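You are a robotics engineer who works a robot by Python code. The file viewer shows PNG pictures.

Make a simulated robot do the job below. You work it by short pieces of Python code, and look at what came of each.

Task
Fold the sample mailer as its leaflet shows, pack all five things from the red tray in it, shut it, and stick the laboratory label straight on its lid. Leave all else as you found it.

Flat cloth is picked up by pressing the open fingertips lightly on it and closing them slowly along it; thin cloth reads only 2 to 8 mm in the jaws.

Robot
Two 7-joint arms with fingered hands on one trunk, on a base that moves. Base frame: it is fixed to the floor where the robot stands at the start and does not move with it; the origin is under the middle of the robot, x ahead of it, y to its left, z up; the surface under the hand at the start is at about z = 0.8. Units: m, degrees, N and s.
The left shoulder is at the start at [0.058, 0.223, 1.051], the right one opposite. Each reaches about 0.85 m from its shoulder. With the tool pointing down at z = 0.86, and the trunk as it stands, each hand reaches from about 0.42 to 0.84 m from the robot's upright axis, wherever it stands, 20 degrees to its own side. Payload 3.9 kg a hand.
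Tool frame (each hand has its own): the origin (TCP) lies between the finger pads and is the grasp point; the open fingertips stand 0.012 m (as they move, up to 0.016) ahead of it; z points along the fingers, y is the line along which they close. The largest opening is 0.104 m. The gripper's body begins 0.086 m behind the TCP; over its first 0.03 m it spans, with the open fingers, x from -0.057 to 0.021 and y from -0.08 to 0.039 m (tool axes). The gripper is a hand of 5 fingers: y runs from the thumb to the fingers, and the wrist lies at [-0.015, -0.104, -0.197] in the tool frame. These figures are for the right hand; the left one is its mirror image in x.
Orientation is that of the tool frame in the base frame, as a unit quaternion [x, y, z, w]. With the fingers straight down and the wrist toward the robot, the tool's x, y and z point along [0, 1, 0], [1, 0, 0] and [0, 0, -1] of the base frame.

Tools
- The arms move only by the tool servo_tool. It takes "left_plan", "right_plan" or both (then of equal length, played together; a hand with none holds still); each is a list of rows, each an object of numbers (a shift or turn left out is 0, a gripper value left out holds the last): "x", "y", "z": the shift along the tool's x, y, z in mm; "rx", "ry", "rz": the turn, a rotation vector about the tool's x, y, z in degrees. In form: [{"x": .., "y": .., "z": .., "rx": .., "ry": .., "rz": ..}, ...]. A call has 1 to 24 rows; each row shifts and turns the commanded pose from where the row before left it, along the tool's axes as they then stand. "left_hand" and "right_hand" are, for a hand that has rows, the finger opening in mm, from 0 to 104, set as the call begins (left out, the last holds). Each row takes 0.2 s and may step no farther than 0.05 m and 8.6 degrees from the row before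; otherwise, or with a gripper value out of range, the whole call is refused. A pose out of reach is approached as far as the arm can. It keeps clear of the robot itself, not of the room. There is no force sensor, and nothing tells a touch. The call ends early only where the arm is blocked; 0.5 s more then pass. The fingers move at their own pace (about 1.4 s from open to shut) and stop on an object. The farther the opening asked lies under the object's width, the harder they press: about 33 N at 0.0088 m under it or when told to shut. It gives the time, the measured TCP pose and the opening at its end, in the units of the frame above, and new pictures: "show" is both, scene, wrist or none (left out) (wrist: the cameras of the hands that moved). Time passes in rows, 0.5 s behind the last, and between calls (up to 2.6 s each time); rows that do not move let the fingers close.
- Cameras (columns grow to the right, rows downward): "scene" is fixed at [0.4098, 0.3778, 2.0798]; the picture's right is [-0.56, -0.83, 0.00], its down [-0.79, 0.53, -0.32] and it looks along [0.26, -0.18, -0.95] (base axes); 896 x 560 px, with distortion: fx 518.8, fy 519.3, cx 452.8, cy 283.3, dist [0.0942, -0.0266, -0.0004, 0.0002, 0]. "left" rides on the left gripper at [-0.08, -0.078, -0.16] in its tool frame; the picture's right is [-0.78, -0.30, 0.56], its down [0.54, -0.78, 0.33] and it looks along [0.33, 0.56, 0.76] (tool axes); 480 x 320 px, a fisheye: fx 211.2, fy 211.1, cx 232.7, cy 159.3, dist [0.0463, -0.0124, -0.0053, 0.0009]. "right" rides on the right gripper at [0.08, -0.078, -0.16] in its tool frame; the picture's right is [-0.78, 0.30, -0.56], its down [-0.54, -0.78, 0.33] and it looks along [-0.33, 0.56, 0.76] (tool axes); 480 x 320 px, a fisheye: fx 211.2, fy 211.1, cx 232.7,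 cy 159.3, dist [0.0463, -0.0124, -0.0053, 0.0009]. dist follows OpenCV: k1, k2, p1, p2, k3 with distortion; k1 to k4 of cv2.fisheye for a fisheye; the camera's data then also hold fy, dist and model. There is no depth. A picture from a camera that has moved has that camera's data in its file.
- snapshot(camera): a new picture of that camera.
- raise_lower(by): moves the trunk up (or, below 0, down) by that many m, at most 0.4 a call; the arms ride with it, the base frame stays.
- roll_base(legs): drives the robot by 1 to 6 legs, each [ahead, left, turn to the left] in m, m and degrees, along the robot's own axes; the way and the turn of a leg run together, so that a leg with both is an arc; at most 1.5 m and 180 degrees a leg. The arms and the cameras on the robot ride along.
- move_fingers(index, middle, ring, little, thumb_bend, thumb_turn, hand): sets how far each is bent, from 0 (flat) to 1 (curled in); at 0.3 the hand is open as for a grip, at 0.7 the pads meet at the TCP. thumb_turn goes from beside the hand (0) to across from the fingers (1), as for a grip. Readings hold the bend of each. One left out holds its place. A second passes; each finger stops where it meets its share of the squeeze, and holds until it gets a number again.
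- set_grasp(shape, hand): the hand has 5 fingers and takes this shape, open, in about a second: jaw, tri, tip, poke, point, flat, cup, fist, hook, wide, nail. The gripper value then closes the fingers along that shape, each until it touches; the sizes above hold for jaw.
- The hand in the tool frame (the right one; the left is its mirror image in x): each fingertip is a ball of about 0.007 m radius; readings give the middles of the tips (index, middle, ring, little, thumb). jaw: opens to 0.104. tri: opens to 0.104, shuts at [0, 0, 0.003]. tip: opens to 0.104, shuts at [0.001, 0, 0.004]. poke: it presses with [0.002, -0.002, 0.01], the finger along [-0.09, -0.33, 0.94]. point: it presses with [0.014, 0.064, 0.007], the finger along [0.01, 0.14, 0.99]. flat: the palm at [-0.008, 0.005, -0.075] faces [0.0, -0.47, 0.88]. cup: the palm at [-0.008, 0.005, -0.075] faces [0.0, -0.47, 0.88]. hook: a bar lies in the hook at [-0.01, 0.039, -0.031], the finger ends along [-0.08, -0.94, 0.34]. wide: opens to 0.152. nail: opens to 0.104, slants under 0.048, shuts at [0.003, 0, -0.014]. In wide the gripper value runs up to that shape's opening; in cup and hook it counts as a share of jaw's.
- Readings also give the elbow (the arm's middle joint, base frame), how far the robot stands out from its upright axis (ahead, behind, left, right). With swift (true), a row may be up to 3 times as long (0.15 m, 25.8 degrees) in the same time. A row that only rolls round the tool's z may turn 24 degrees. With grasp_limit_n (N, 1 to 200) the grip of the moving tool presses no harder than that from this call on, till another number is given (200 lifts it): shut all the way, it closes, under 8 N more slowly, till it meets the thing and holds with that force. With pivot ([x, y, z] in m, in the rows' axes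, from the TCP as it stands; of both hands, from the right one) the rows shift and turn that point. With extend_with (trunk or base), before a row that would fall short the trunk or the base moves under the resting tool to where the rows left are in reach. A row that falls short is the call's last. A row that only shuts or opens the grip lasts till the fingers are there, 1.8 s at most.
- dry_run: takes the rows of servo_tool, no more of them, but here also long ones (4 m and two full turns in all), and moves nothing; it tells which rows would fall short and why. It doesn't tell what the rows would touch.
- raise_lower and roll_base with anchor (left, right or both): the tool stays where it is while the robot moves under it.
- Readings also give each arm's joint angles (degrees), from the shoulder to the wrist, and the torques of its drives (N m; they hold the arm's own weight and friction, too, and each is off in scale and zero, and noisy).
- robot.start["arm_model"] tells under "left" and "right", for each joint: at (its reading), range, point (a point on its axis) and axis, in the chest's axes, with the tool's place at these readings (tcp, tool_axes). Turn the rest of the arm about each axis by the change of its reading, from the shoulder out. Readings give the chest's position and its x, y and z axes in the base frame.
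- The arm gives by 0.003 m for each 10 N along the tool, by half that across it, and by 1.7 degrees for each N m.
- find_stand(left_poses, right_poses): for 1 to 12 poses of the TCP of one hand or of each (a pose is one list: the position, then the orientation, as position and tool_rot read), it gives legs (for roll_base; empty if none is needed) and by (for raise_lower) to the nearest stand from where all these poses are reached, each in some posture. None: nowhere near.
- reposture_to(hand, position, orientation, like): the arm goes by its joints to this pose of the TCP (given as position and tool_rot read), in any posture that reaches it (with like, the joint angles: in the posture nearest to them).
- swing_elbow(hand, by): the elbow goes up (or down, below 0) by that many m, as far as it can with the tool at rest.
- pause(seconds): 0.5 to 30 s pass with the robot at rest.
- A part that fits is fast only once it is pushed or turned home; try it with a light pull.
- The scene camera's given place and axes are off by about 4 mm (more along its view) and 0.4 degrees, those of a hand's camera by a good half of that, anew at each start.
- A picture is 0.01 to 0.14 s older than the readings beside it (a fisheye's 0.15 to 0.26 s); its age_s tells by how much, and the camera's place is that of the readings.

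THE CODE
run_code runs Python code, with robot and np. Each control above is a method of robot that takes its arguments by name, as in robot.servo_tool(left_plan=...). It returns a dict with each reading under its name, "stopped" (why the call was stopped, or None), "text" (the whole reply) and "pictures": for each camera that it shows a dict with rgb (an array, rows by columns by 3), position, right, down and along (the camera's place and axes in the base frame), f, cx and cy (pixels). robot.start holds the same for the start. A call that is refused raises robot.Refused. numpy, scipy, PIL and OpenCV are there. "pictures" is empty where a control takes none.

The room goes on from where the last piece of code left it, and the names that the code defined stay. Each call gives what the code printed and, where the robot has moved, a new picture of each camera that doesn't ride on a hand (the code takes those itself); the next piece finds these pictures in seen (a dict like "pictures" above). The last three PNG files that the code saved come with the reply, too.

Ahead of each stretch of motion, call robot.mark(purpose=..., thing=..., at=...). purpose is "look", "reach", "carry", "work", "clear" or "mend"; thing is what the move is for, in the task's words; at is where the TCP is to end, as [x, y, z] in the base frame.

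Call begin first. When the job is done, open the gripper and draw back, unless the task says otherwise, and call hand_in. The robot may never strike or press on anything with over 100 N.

Request:
begin()

```text
The code runs in /workdir/runs/start0.
clock: 0.0
left_position: [0.4867, 0.1425, 1.0299]
left_tool_rot: [0.707, 0.707, -0.001, -0.001]
left_opening: 0.1036
left_shape: jaw
left_bend: [0.3, 0.3, 0.3, 0.3, 0.3, 0.97]
left_fingertips: [[-0.0058, 0.0582, 0.0028], [0.0111, 0.0587, 0.0042], [0.0282, 0.0597, 0.0001], [0.0426, 0.0576, -0.0186], [-0.0005, -0.0593, 0.0017]]
left_joint angles: [95.6, 34.1, -48.8, 114.5, 63.6, -115.2, 62.1]
left_joint torques: [13.38, -1.29, 5.52, 0.8, -0.55, 0.24, 0.16]
left_elbow: [0.3412, 0.395, 1.0464]
right_position: [0.4261, -0.269, 1.0389]
right_tool_rot: [0.707, 0.707, -0.001, -0.001]
right_opening: 0.1037
right_shape: jaw
right_bend: [0.3, 0.3, 0.3, 0.3, 0.3, 0.97]
right_fingertips: [[0.0056, 0.058, 0.0028], [-0.0113, 0.0595, 0.0044], [-0.0278, 0.058, -0.0008], [-0.0428, 0.0569, -0.0186], [0.0003, -0.0589, 0.0019]]
right_joint angles: [3.3, 124.8, 30.6, 124.8, 101.7, -61.8, 53.2]
right_joint torques: [8.18, 7.39, 6.63, -4.4, -0.52, 0.39, 0.13]
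right_elbow: [0.097, -0.4848, 1.2446]
trunk travel left (down, up): [-0.175, 0.216]
robot x, y, heading: [0.0016, 0.0028, -0.0]
stands out: [0.563, 0.424, 0.471, 0.567]
chest position: [0.0198, -0.0009, 1.0575]
chest axes: [[0.9858, 0.0001, -0.1678], [0.0, 1.0, 0.0006], [0.1678, -0.0006, 0.9858]]
at 0 s; pictures: scene
```

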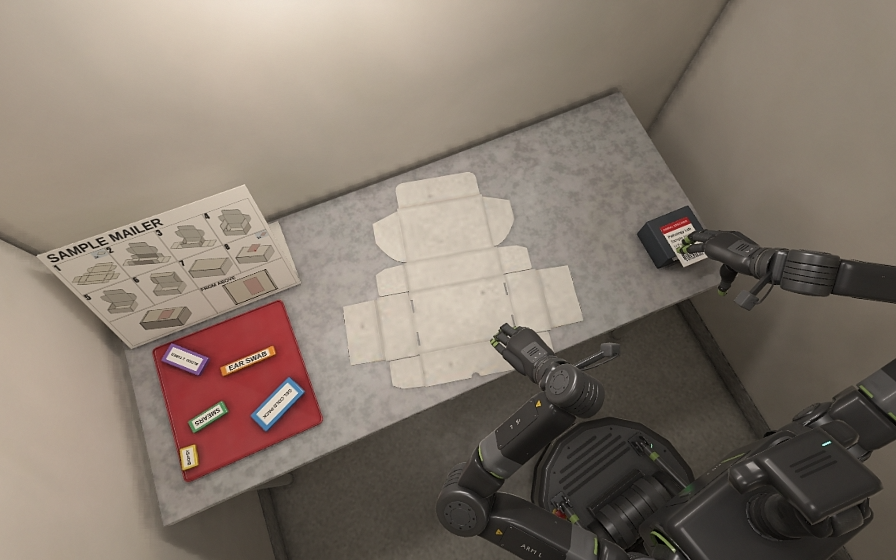

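```python
import cv2, json
from PIL import Image
print(robot.start.keys())
print({k:v for k,v in robot.start['pictures']['scene'].items() if k!='rgb'})
print(robot.start['arm_model'])
P={}
for c in ['scene','left','right']:
    r=robot.snapshot(camera=c)
    P[c]=r['pictures'][c]
    print(c,{k:v for k,v in P[c].items() if k!='rgb'})
im=Image.fromarray(P['scene']['rgb'])
im.crop((25,170,315,360)).resize((1450,950),Image.LANCZOS).save('a.png')
Image.fromarray(P['left']['rgb']).resize((1200,800),Image.LANCZOS).save('b.png')
Image.fromarray(P['right']['rgb']).resize((1200,800),Image.LANCZOS).save('c.png')
```

```text
dict_keys(['stopped', 'text', 'clock', 'left_position', 'left_tool_rot', 'left_opening', 'left_shape', 'left_bend', 'left_fingertips', 'left_joint angles', 'left_joint torques', 'left_elbow', 'right_position', 'right_tool_rot', 'right_opening', 'right_shape', 'right_bend', 'right_fingertips', 'right_joint angles', 'right_joint torques', 'right_elbow', 'trunk travel left (down, up)', 'robot x, y, heading', 'stands out', 'chest position', 'chest axes', 'pictures', 'arm_model'])
{'position': array([0.4098, 0.3778, 2.0798]), 'right': array([-0.5597, -0.8287,  0.    ]), 'down': array([-0.7854,  0.5305, -0.3189]), 'along': array([ 0.2643, -0.1785, -0.9478]), 'f': 518.8, 'cx': 452.8, 'cy': 283.3, 'fy': 519.3, 'dist': array([ 0.0942, -0.0266, -0.0004,  0.0002,  0.    ]), 'model': 'radial', 'age_s': 0.042}
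{'left': {'at': [95.64, 34.13, -48.81, 114.48, 63.61, -115.2, 62.11], 'range': [[-66.0, 170.0], [-23.0, 147.0], [-147.0, 147.0], [2.0, 144.0], [-164.0, 164.0], [-115.0, 115.0], [-172.0, 172.0]], 'point': [[0.0385, 0.1542, 0.0004], [0.0386, 0.2237, 0.0003], [0.1195, 0.2789, 0.0084], [0.3155, 0.3951, 0.0412], [0.3316, 0.3228, 0.1066], [0.3278, 0.1585, 0.2302], [0.3678, 0.1585, 0.1924]], 'axis': [[-0.0001, -1.0, 0.0006], [-0.0996, 0.0006, 0.995], [-0.8237, -0.5611, -0.0821], [0.4426, -0.5455, -0.7117], [0.0186, 0.7991, -0.601], [-0.6064, -0.4689, -0.6422], [-0.7272, 0.0003, 0.6865]], 'slides': [False, False, False, False, False, False, False], 'tcp': [0.4638, 0.1434, 0.0532], 'tool_axes': [[-0.0007, 1.0, -0.0011], [0.9859, 0.0009, 0.1676], [0.1676, -0.001, -0.9859]]}, 'right': {'at': [3.3, 124.77, 30.56, 124.77, 101.67, -61.84, 53.24], 'range': [[-66.0, 170.0], [-23.0, 147.0], [-147.0, 147.0], [2.0, 144.0], [-164.0, 164.0], [-115.0, 115.0], [-172.0, 172.0]], 'point': [[0.0385, -0.1529, 0.0005], [0.0385, -0.2224, 0.0006], [0.0352, -0.3031, 0.0566], [0.0442, -0.4856, 0.1966], [0.1214, -0.4274, 0.217], [0.2664, -0.2821, 0.2291], [0.3064, -0.2821, 0.1914]], 'axis': [[-0.0001, -1.0, 0.0006], [-0.9983, 0.0001, -0.0589], [-0.0337, -0.8211, 0.5697], [-0.5491, 0.4915, 0.6759], [0.7052, 0.7066, 0.0591], [0.5503, -0.5979, 0.5827], [0.727, -0.0001, -0.6867]], 'slides': [False, False, False, False, False, False, False], 'tcp': [0.4023, -0.2672, 0.0521], 'tool_axes': [[-0.0004, 1.0, -0.0006], [0.9859, 0.0005, 0.1673], [0.1673, -0.0005, -0.9859]]}}
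scene {'position': array([0.4098, 0.3778, 2.0798]), 'right': array([-0.5597, -0.8287,  0.    ]), 'down': array([-0.7854,  0.5305, -0.3189]), 'along': array([ 0.2643, -0.1785, -0.9478]), 'f': 518.8, 'cx': 452.8, 'cy': 283.3, 'fy': 519.3, 'dist': array([ 0.0942, -0.0266, -0.0004,  0.0002,  0.    ]), 'model': 'radial', 'age_s': 0.042}
left {'position': array([0.4087, 0.0614, 1.1891]), 'right': array([-0.2958, -0.7768, -0.5559]), 'down': array([-0.7775,  0.5339, -0.3323]), 'along': array([ 0.5549,  0.334 , -0.7619]), 'f': 211.2, 'cx': 232.7, 'cy': 159.3, 'fy': 211.1, 'dist': array([ 0.0463, -0.0124, -0.0053,  0.0009]), 'model': 'fisheye', 'age_s': 0.21}
right {'position': array([ 0.3489, -0.1883,  1.1985]), 'right': array([ 0.2957, -0.7764,  0.5566]), 'down': array([-0.7784, -0.5337, -0.3307]), 'along': array([ 0.5538, -0.3354, -0.7621]), 'f': 211.2, 'cx': 232.7, 'cy': 159.3, 'fy': 211.1, 'dist': array([ 0.0463, -0.0124, -0.0053,  0.0009]), 'model': 'fisheye', 'age_s': 0.247}
at 0 s; pictures: a.png, b.png, c.png
```

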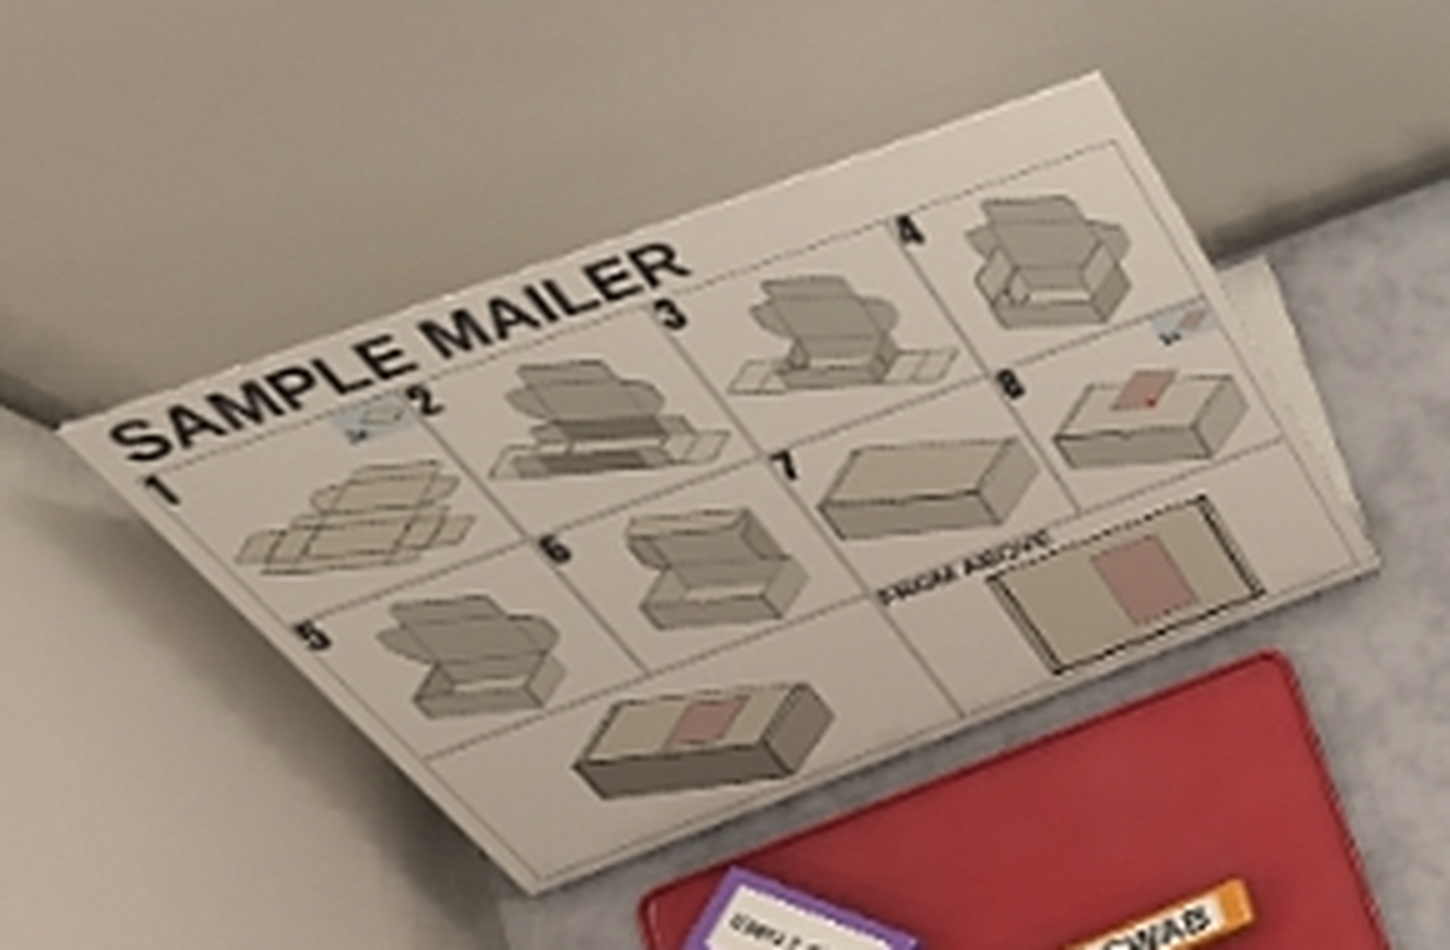

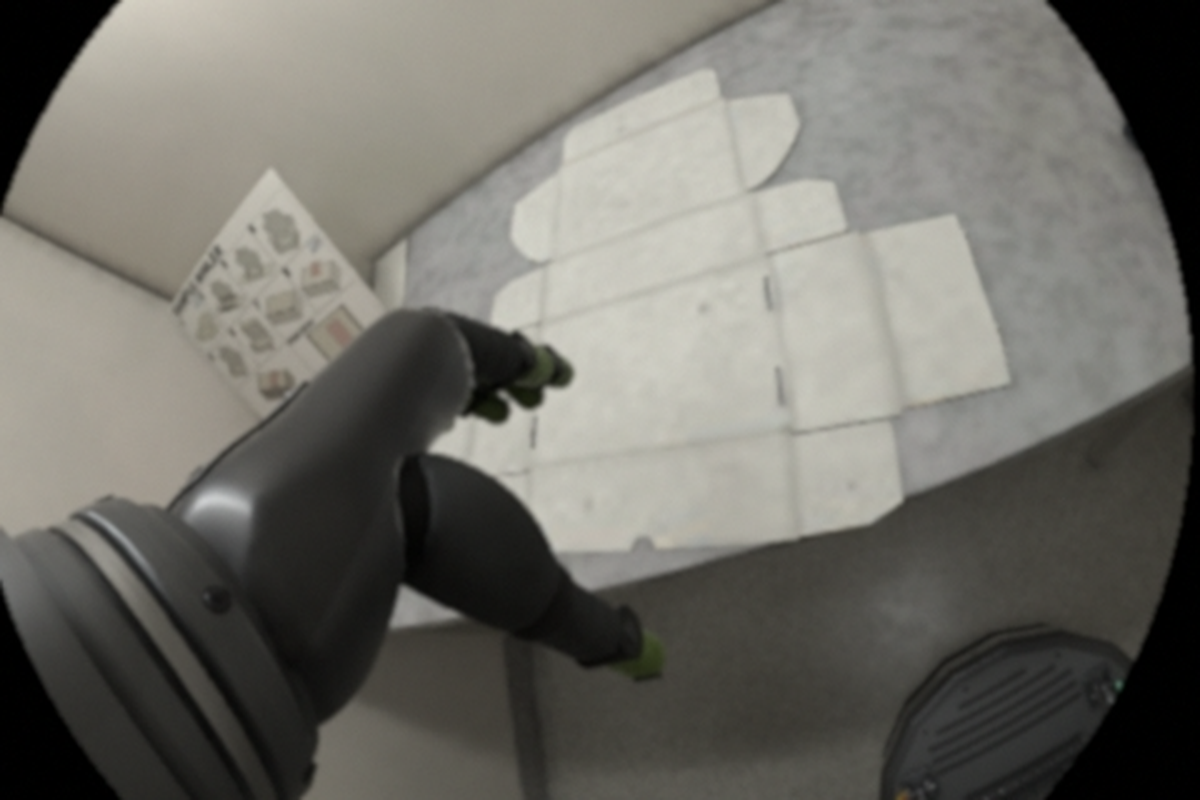

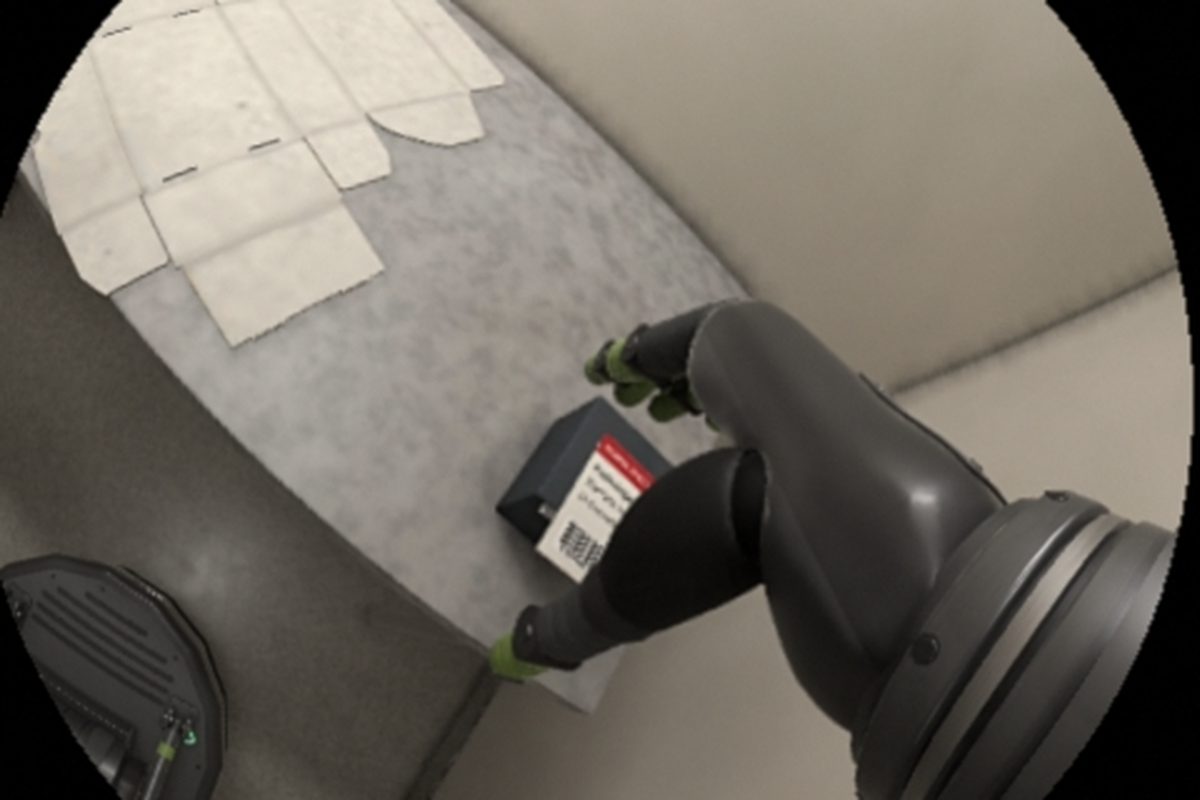

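```python
from scipy.spatial.transform import Rotation as Rot
from PIL import ImageDraw
np.set_printoptions(precision=4,suppress=True,linewidth=160)
def proj(c,X):
    X=np.asarray(X,float); sh=X.shape[:-1]; X=X.reshape(-1,3)-c['position']
    x=X@c['right']; y=X@c['down']; z=X@c['along']; d=c['dist']
    if c['model']=='fisheye':
        r=np.hypot(x,y); th=np.arctan2(r,z)
        td=th*(1+d[0]*th**2+d[1]*th**4+d[2]*th**6+d[3]*th**8)
        s=td/np.maximum(r,1e-9); u=x*s; v=y*s
    else:
        a=x/z;b=y/z;r2=a*a+b*b;k=1+d[0]*r2+d[1]*r2**2+d[4]*r2**3
        u=a*k+2*d[2]*a*b+d[3]*(r2+2*a*a); v=b*k+d[2]*(r2+2*b*b)+2*d[3]*a*b
    return np.stack([c['f']*u+c['cx'],c['fy']*v+c['cy']],-1).reshape(sh+(2,))
def ray(c,uv):
    uv=np.asarray(uv,float).reshape(-1,1,2)
    K=np.array([[c['f'],0,c['cx']],[0,c['fy'],c['cy']],[0,0,1]])
    if c['model']=='fisheye':
        a=(uv[:,0,0]-c['cx'])/c['f']; b=(uv[:,0,1]-c['cy'])/c['fy']; td=np.hypot(a,b); th=td.copy(); d=c['dist']
        for i in range(20): th=td/(1+d[0]*th**2+d[1]*th**4+d[2]*th**6+d[3]*th**8)
        s=np.sin(th)/np.maximum(td,1e-9); v=np.stack([a*s,b*s,np.cos(th)],-1)
    else:
        n=cv2.undistortPoints(uv,K,np.array(c['dist']))[:,0]; v=np.c_[n,np.ones(len(n))]
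    D=v@np.array([c['right'],c['down'],c['along']]); return D/np.linalg.norm(D,axis=1,keepdims=True)
def onz(c,uv,z):
    D=ray(c,uv); t=(z-c['position'][2])/D[:,2]; return c['position']+D*t[:,None]
def tri(obs):
    A=np.zeros((3,3));b=np.zeros(3)
    for c,uv in obs:
        d=ray(c,uv)[0];M=np.eye(3)-np.outer(d,d);A+=M;b+=M@c['position']
    X=np.linalg.solve(A,b); return X,[np.round(proj(c,X)-np.array(uv),1) for c,uv in obs]
def rect(c,x0,x1,y0,y1,z,res=0.001,grid=0.05):
    xs=np.arange(x1,x0,-res); ys=np.arange(y1,y0,-res)
    X,Y=np.meshgrid(xs,ys,indexing='ij'); uv=proj(c,np.stack([X,Y,np.full_like(X,z)],-1)).astype(np.float32)
    im=cv2.remap(c['rgb'],uv[...,0],uv[...,1],cv2.INTER_CUBIC)
    im=Image.fromarray(im); d=ImageDraw.Draw(im)
    if grid:
        for x in np.arange(np.ceil(x0/grid)*grid,x1,grid):
            r=(x1-x)/res; d.line([(0,r),(12,r)],fill=(255,255,0)); d.text((14,r-5),'%.2f'%x,fill=(255,255,0))
            for y in np.arange(np.ceil(y0/grid)*grid,y1,grid):
                cc=(y1-y)/res; d.line([(cc-2,r),(cc+2,r)],fill=(0,0,255)); d.line([(cc,r-2),(cc,r+2)],fill=(0,0,255))
        for y in np.arange(np.ceil(y0/grid)*grid,y1,grid):
            cc=(y1-y)/res; d.line([(cc,0),(cc,12)],fill=(255,255,0)); d.text((cc-10,14),'%.2f'%y,fill=(255,255,0))
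    return im
def crop(c,box,s,name=None,tick=20):
    im=Image.fromarray(c['rgb']).crop(box).resize((int((box[2]-box[0])*s),int((box[3]-box[1])*s)),Image.BICUBIC)
    d=ImageDraw.Draw(im)
    if tick:
        for u in range(int(np.ceil(box[0]/tick)*tick),box[2],tick):
            x=(u-box[0]+.5)*s; d.line([(x,0),(x,8)],fill=(255,255,0)); d.text((x-8,9),str(u),fill=(255,255,0))
        for v in range(int(np.ceil(box[1]/tick)*tick),box[3],tick):
            y=(v-box[1]+.5)*s; d.line([(0,y),(8,y)],fill=(255,255,0)); d.text((10,y-5),str(v),fill=(255,255,0))
    if name: im.save(name)
    return im
P0=P
rect(P['scene'],0.3,1.2,-0.5,1.1,0.8).save('a.png')
crop(P['scene'],(330,160,600,400),4.5,'b.png')
crop(P['scene'],(620,190,760,300),8,'c.png')
```

```text
at 0 s; pictures: a.png, b.png, c.png
```

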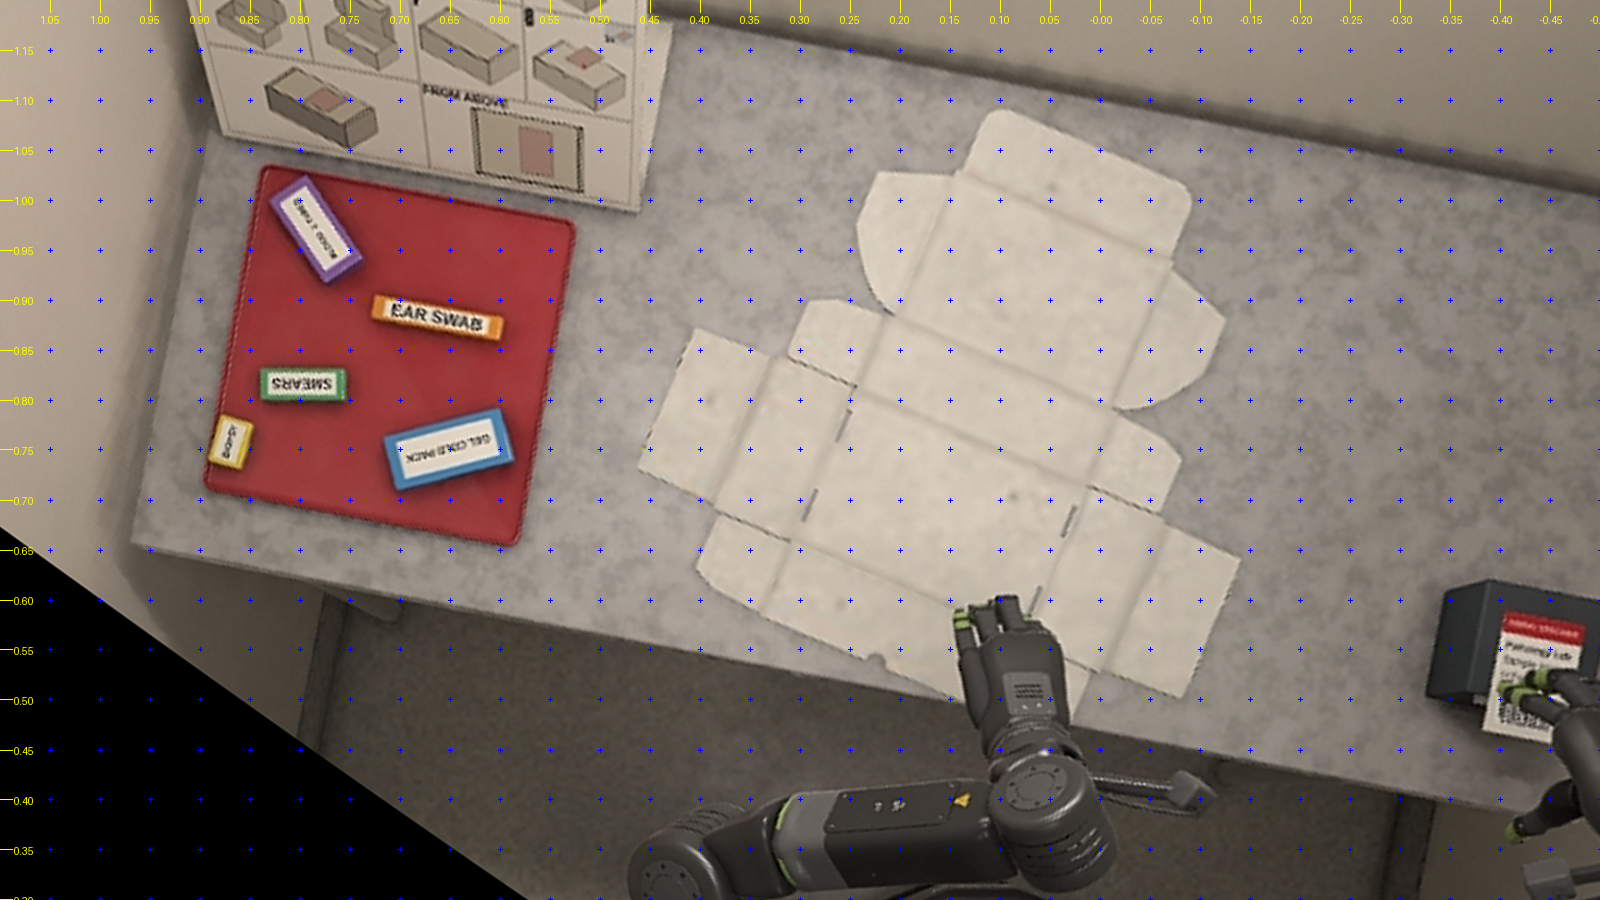

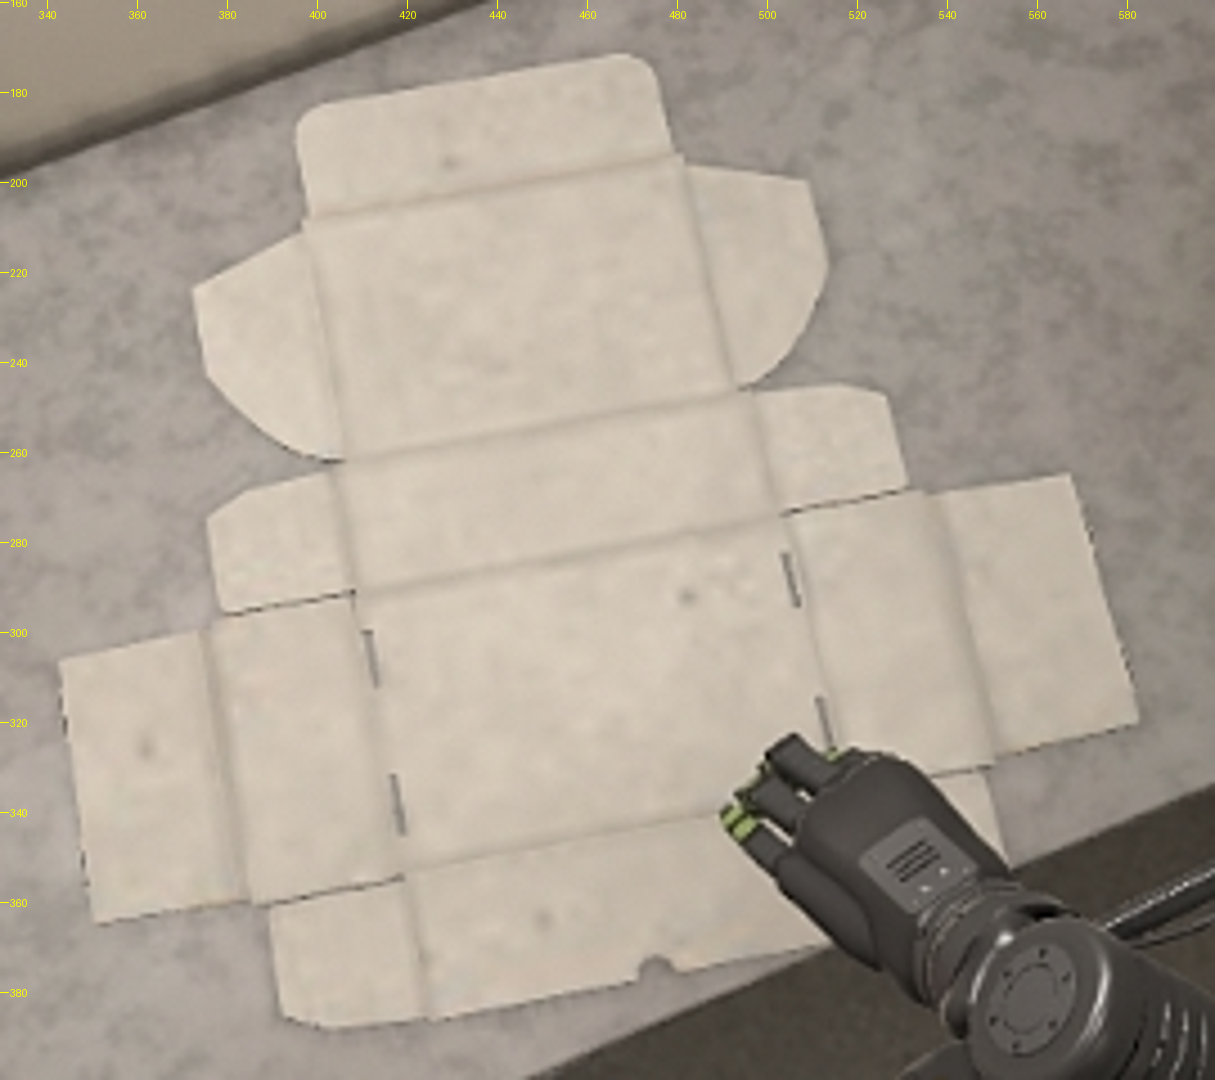

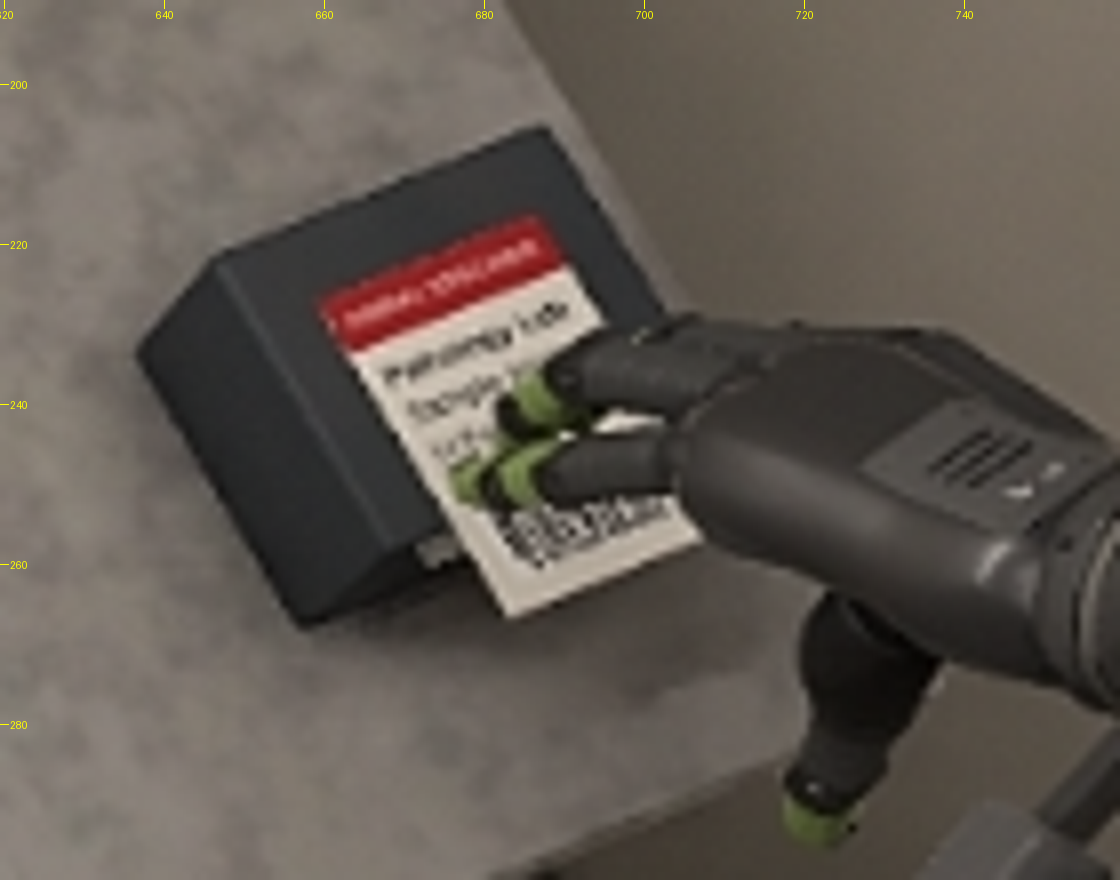

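```python
def avg(cam,n=6):
    ims=[robot.snapshot(camera=cam)['pictures'][cam] for i in range(n)]
    c=dict(ims[0]); c['rgb']=np.mean([i['rgb'].astype(float) for i in ims],0).round().astype(np.uint8); return c
P0={k:avg(k,8) for k in ['scene','left','right']}
s=P0['scene']
src=np.float32([[37,255.5],[245,184],[301,283],[131,348.5]]); dst=np.float32([[0,0],[1600,0],[1600,1130],[0,1130]])
H=cv2.getPerspectiveTransform(src,dst)
w=cv2.warpPerspective(s['rgb'],H,(1600,1130),flags=cv2.INTER_LANCZOS4)
w=np.clip((w.astype(float)-60)*1.7,0,255).astype(np.uint8)
Image.fromarray(w).save('a.png')
rect(P0['left'],0.42,1.12,-0.2,0.5,0.8,0.0007).save('b.png')
rect(P0['right'],0.35,1.12,-0.6,0.4,0.8,0.0007).save('c.png')
print(robot.snapshot(camera='scene')['clock'])
```

```text
Traceback (most recent call last):
  File "code3", line 14, in <module>
    print(robot.snapshot(camera='scene')['clock'])
          ~~~~~~~~~~~~~~~~~~~~~~~~~~~~~~^^^^^^^^^
KeyError: 'clock'
at 0 s; pictures: a.png, b.png, c.png
```

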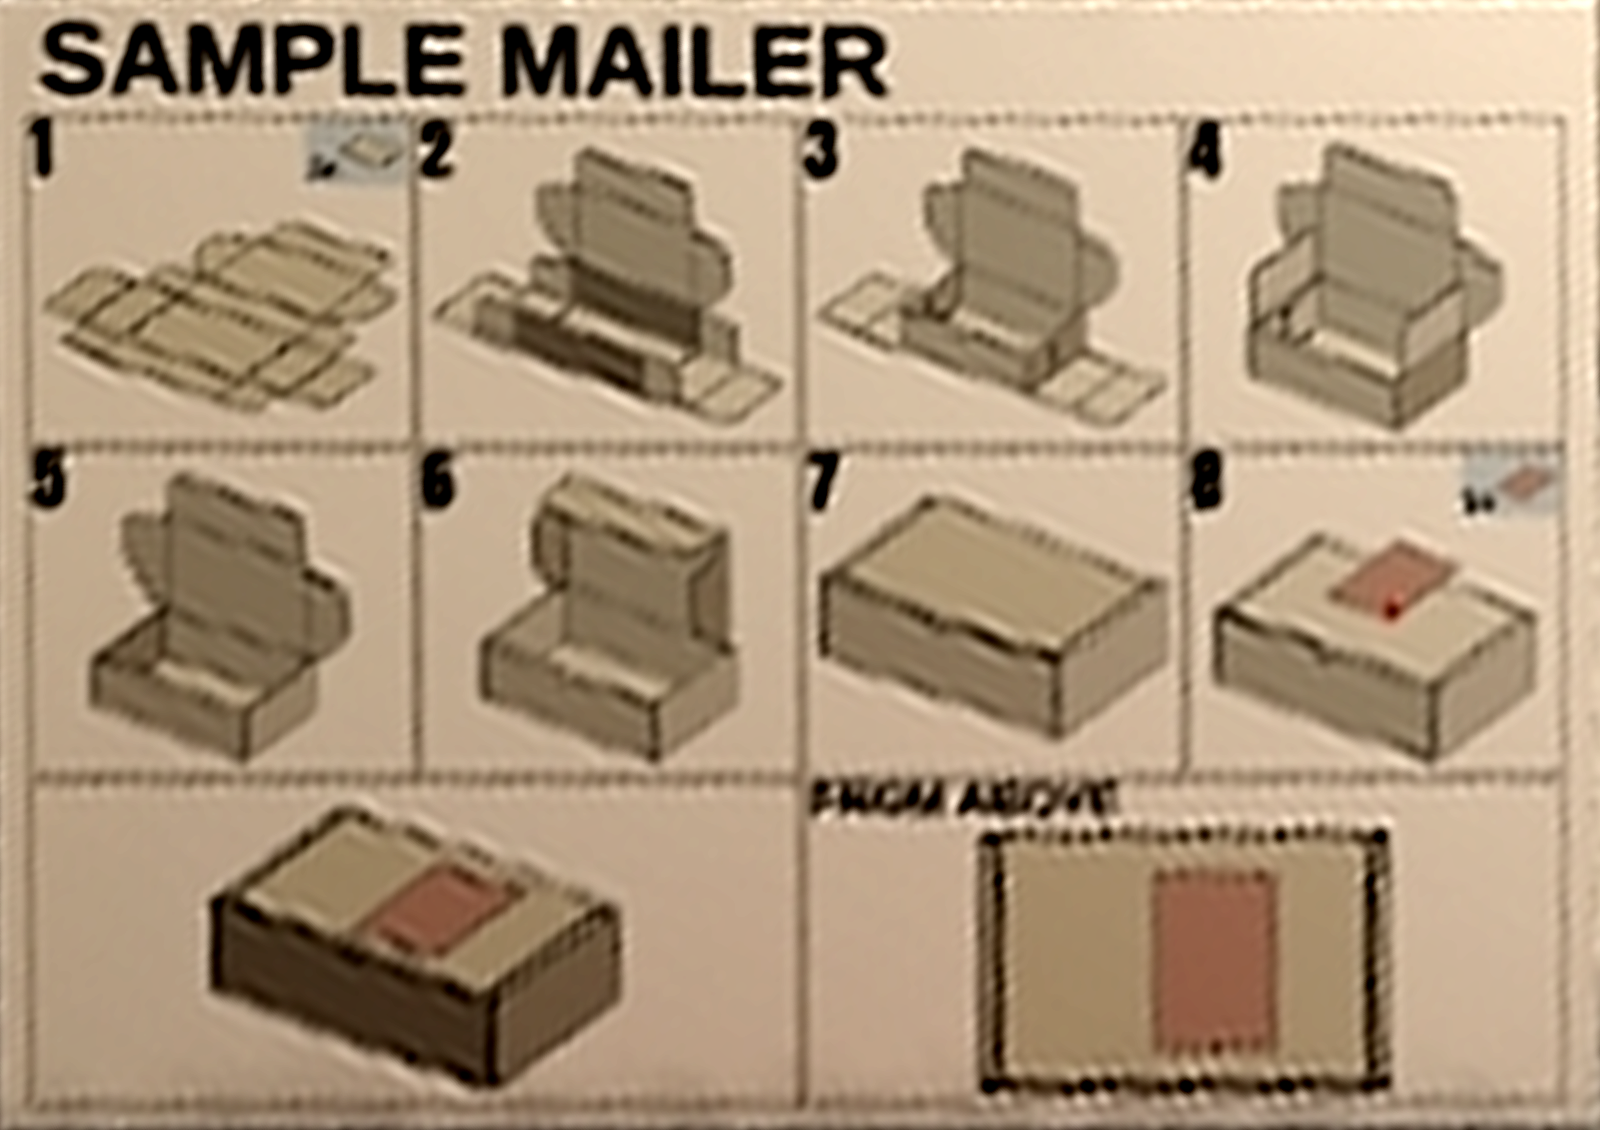

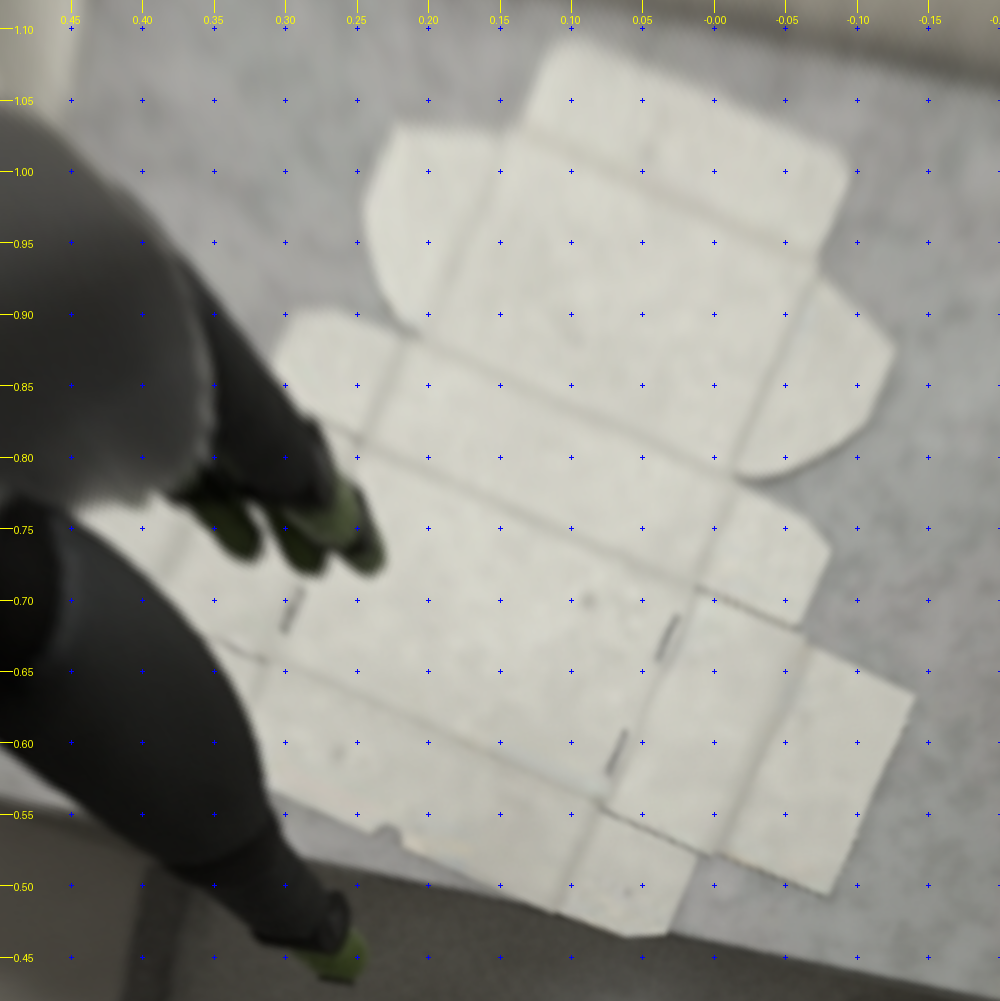

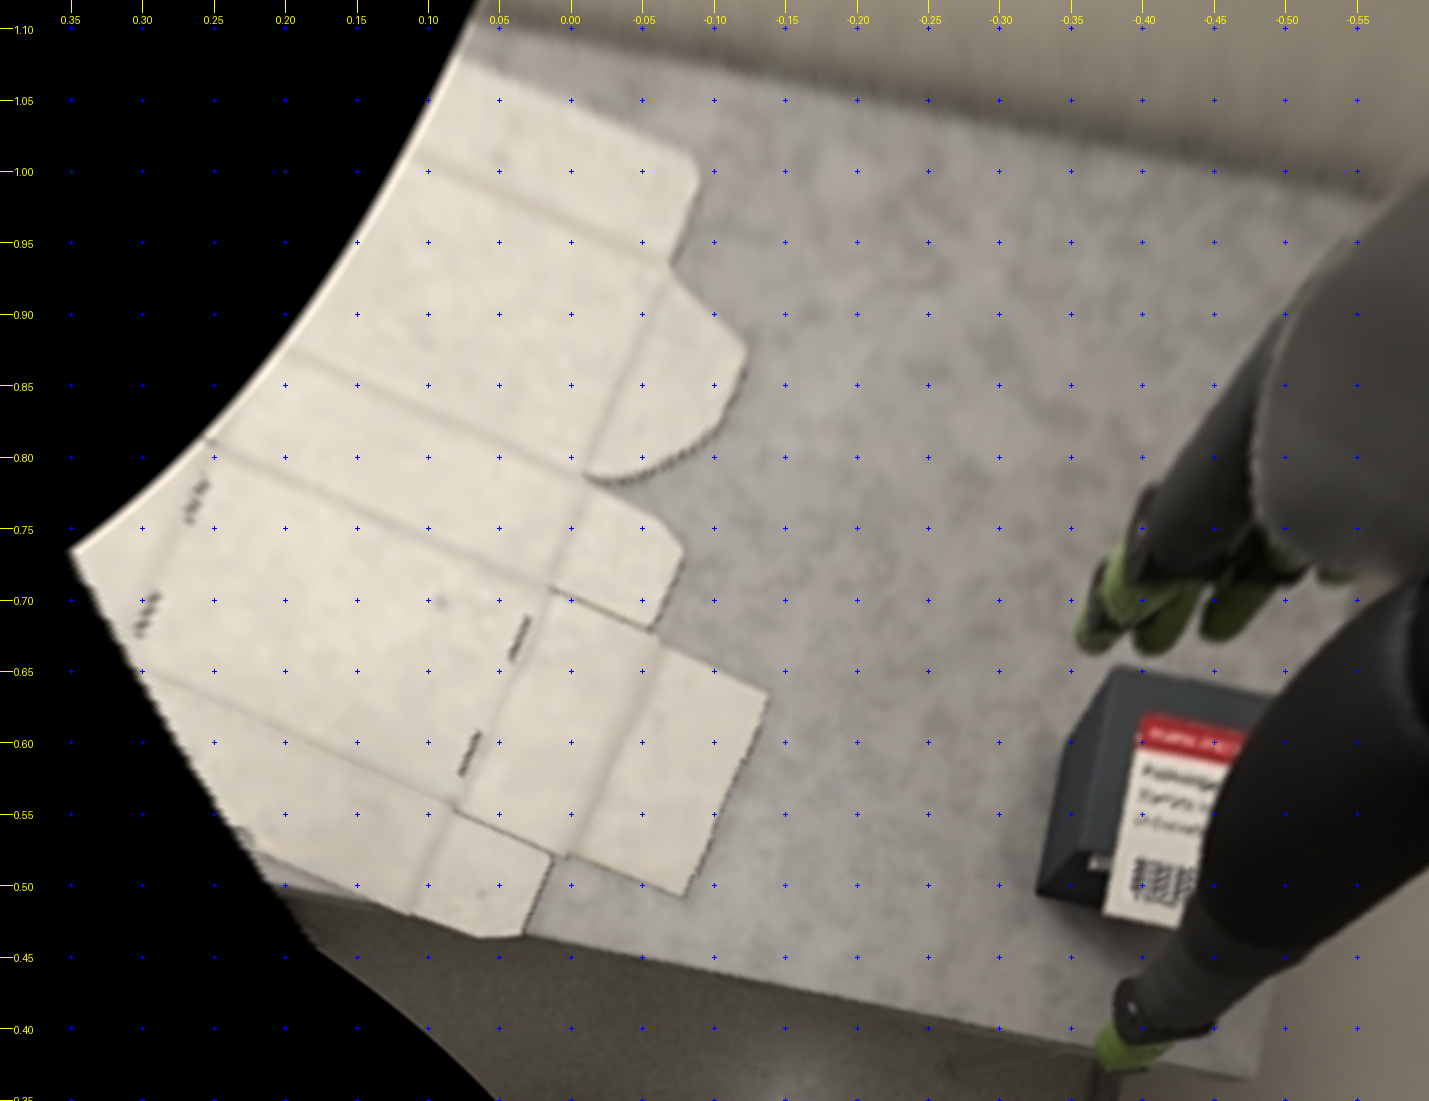

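```python
class Fr:
    # box frame: a = to the right along the length, b = toward the lid, c = up
    def __init__(s,x,y,deg,z=0.8):
        s.o=np.array([x,y,z]); s.deg=deg; t=np.radians(deg)
        s.R=np.array([[np.sin(t),np.cos(t),0],[-np.cos(t),np.sin(t),0],[0,0,1]])
    def w(s,p): return s.o+np.asarray(p,float)@s.R.T
    def l(s,p): return (np.asarray(p,float)-s.o)@s.R
B=Fr(0.683,0.162,-23.3)
def rectB(c,F,a0,a1,b0,b1,h=0.0,res=0.0005,grid=0.02,gain=None):
    bs=np.arange(b1,b0,-res); as_=np.arange(a0,a1,res)
    Bb,A=np.meshgrid(bs,as_,indexing='ij'); uv=proj(c,F.w(np.stack([A,Bb,np.full_like(A,h)],-1))).astype(np.float32)
    im=cv2.remap(c['rgb'],uv[...,0],uv[...,1],cv2.INTER_CUBIC)
    if gain: im=np.clip((im.astype(float)-gain[0])*gain[1],0,255).astype(np.uint8)
    im=Image.fromarray(im); d=ImageDraw.Draw(im)
    if grid:
        for b in np.arange(np.ceil(b0/grid)*grid,b1,grid):
            r=(b1-b)/res; d.text((2,r-5),'%d'%round(b*1000),fill=(255,255,0))
            for a in np.arange(np.ceil(a0/grid)*grid,a1,grid):
                cc=(a-a0)/res; d.line([(cc-1,r),(cc+1,r)],fill=(0,0,255)); d.line([(cc,r-1),(cc,r+1)],fill=(0,0,255))
        for a in np.arange(np.ceil(a0/grid)*grid,a1,grid):
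            cc=(a-a0)/res; d.text((cc-10,2),'%d'%round(a*1000),fill=(255,255,0))
    return im
for k,n in zip(['scene','left','right'],'abc'):
    rectB(P0[k],B,-0.32,0.32,-0.2,0.42,0.002,gain=(70,1.5)).save(n+'.png')
```

```text
at 0 s; pictures: a.png, b.png, c.png
```

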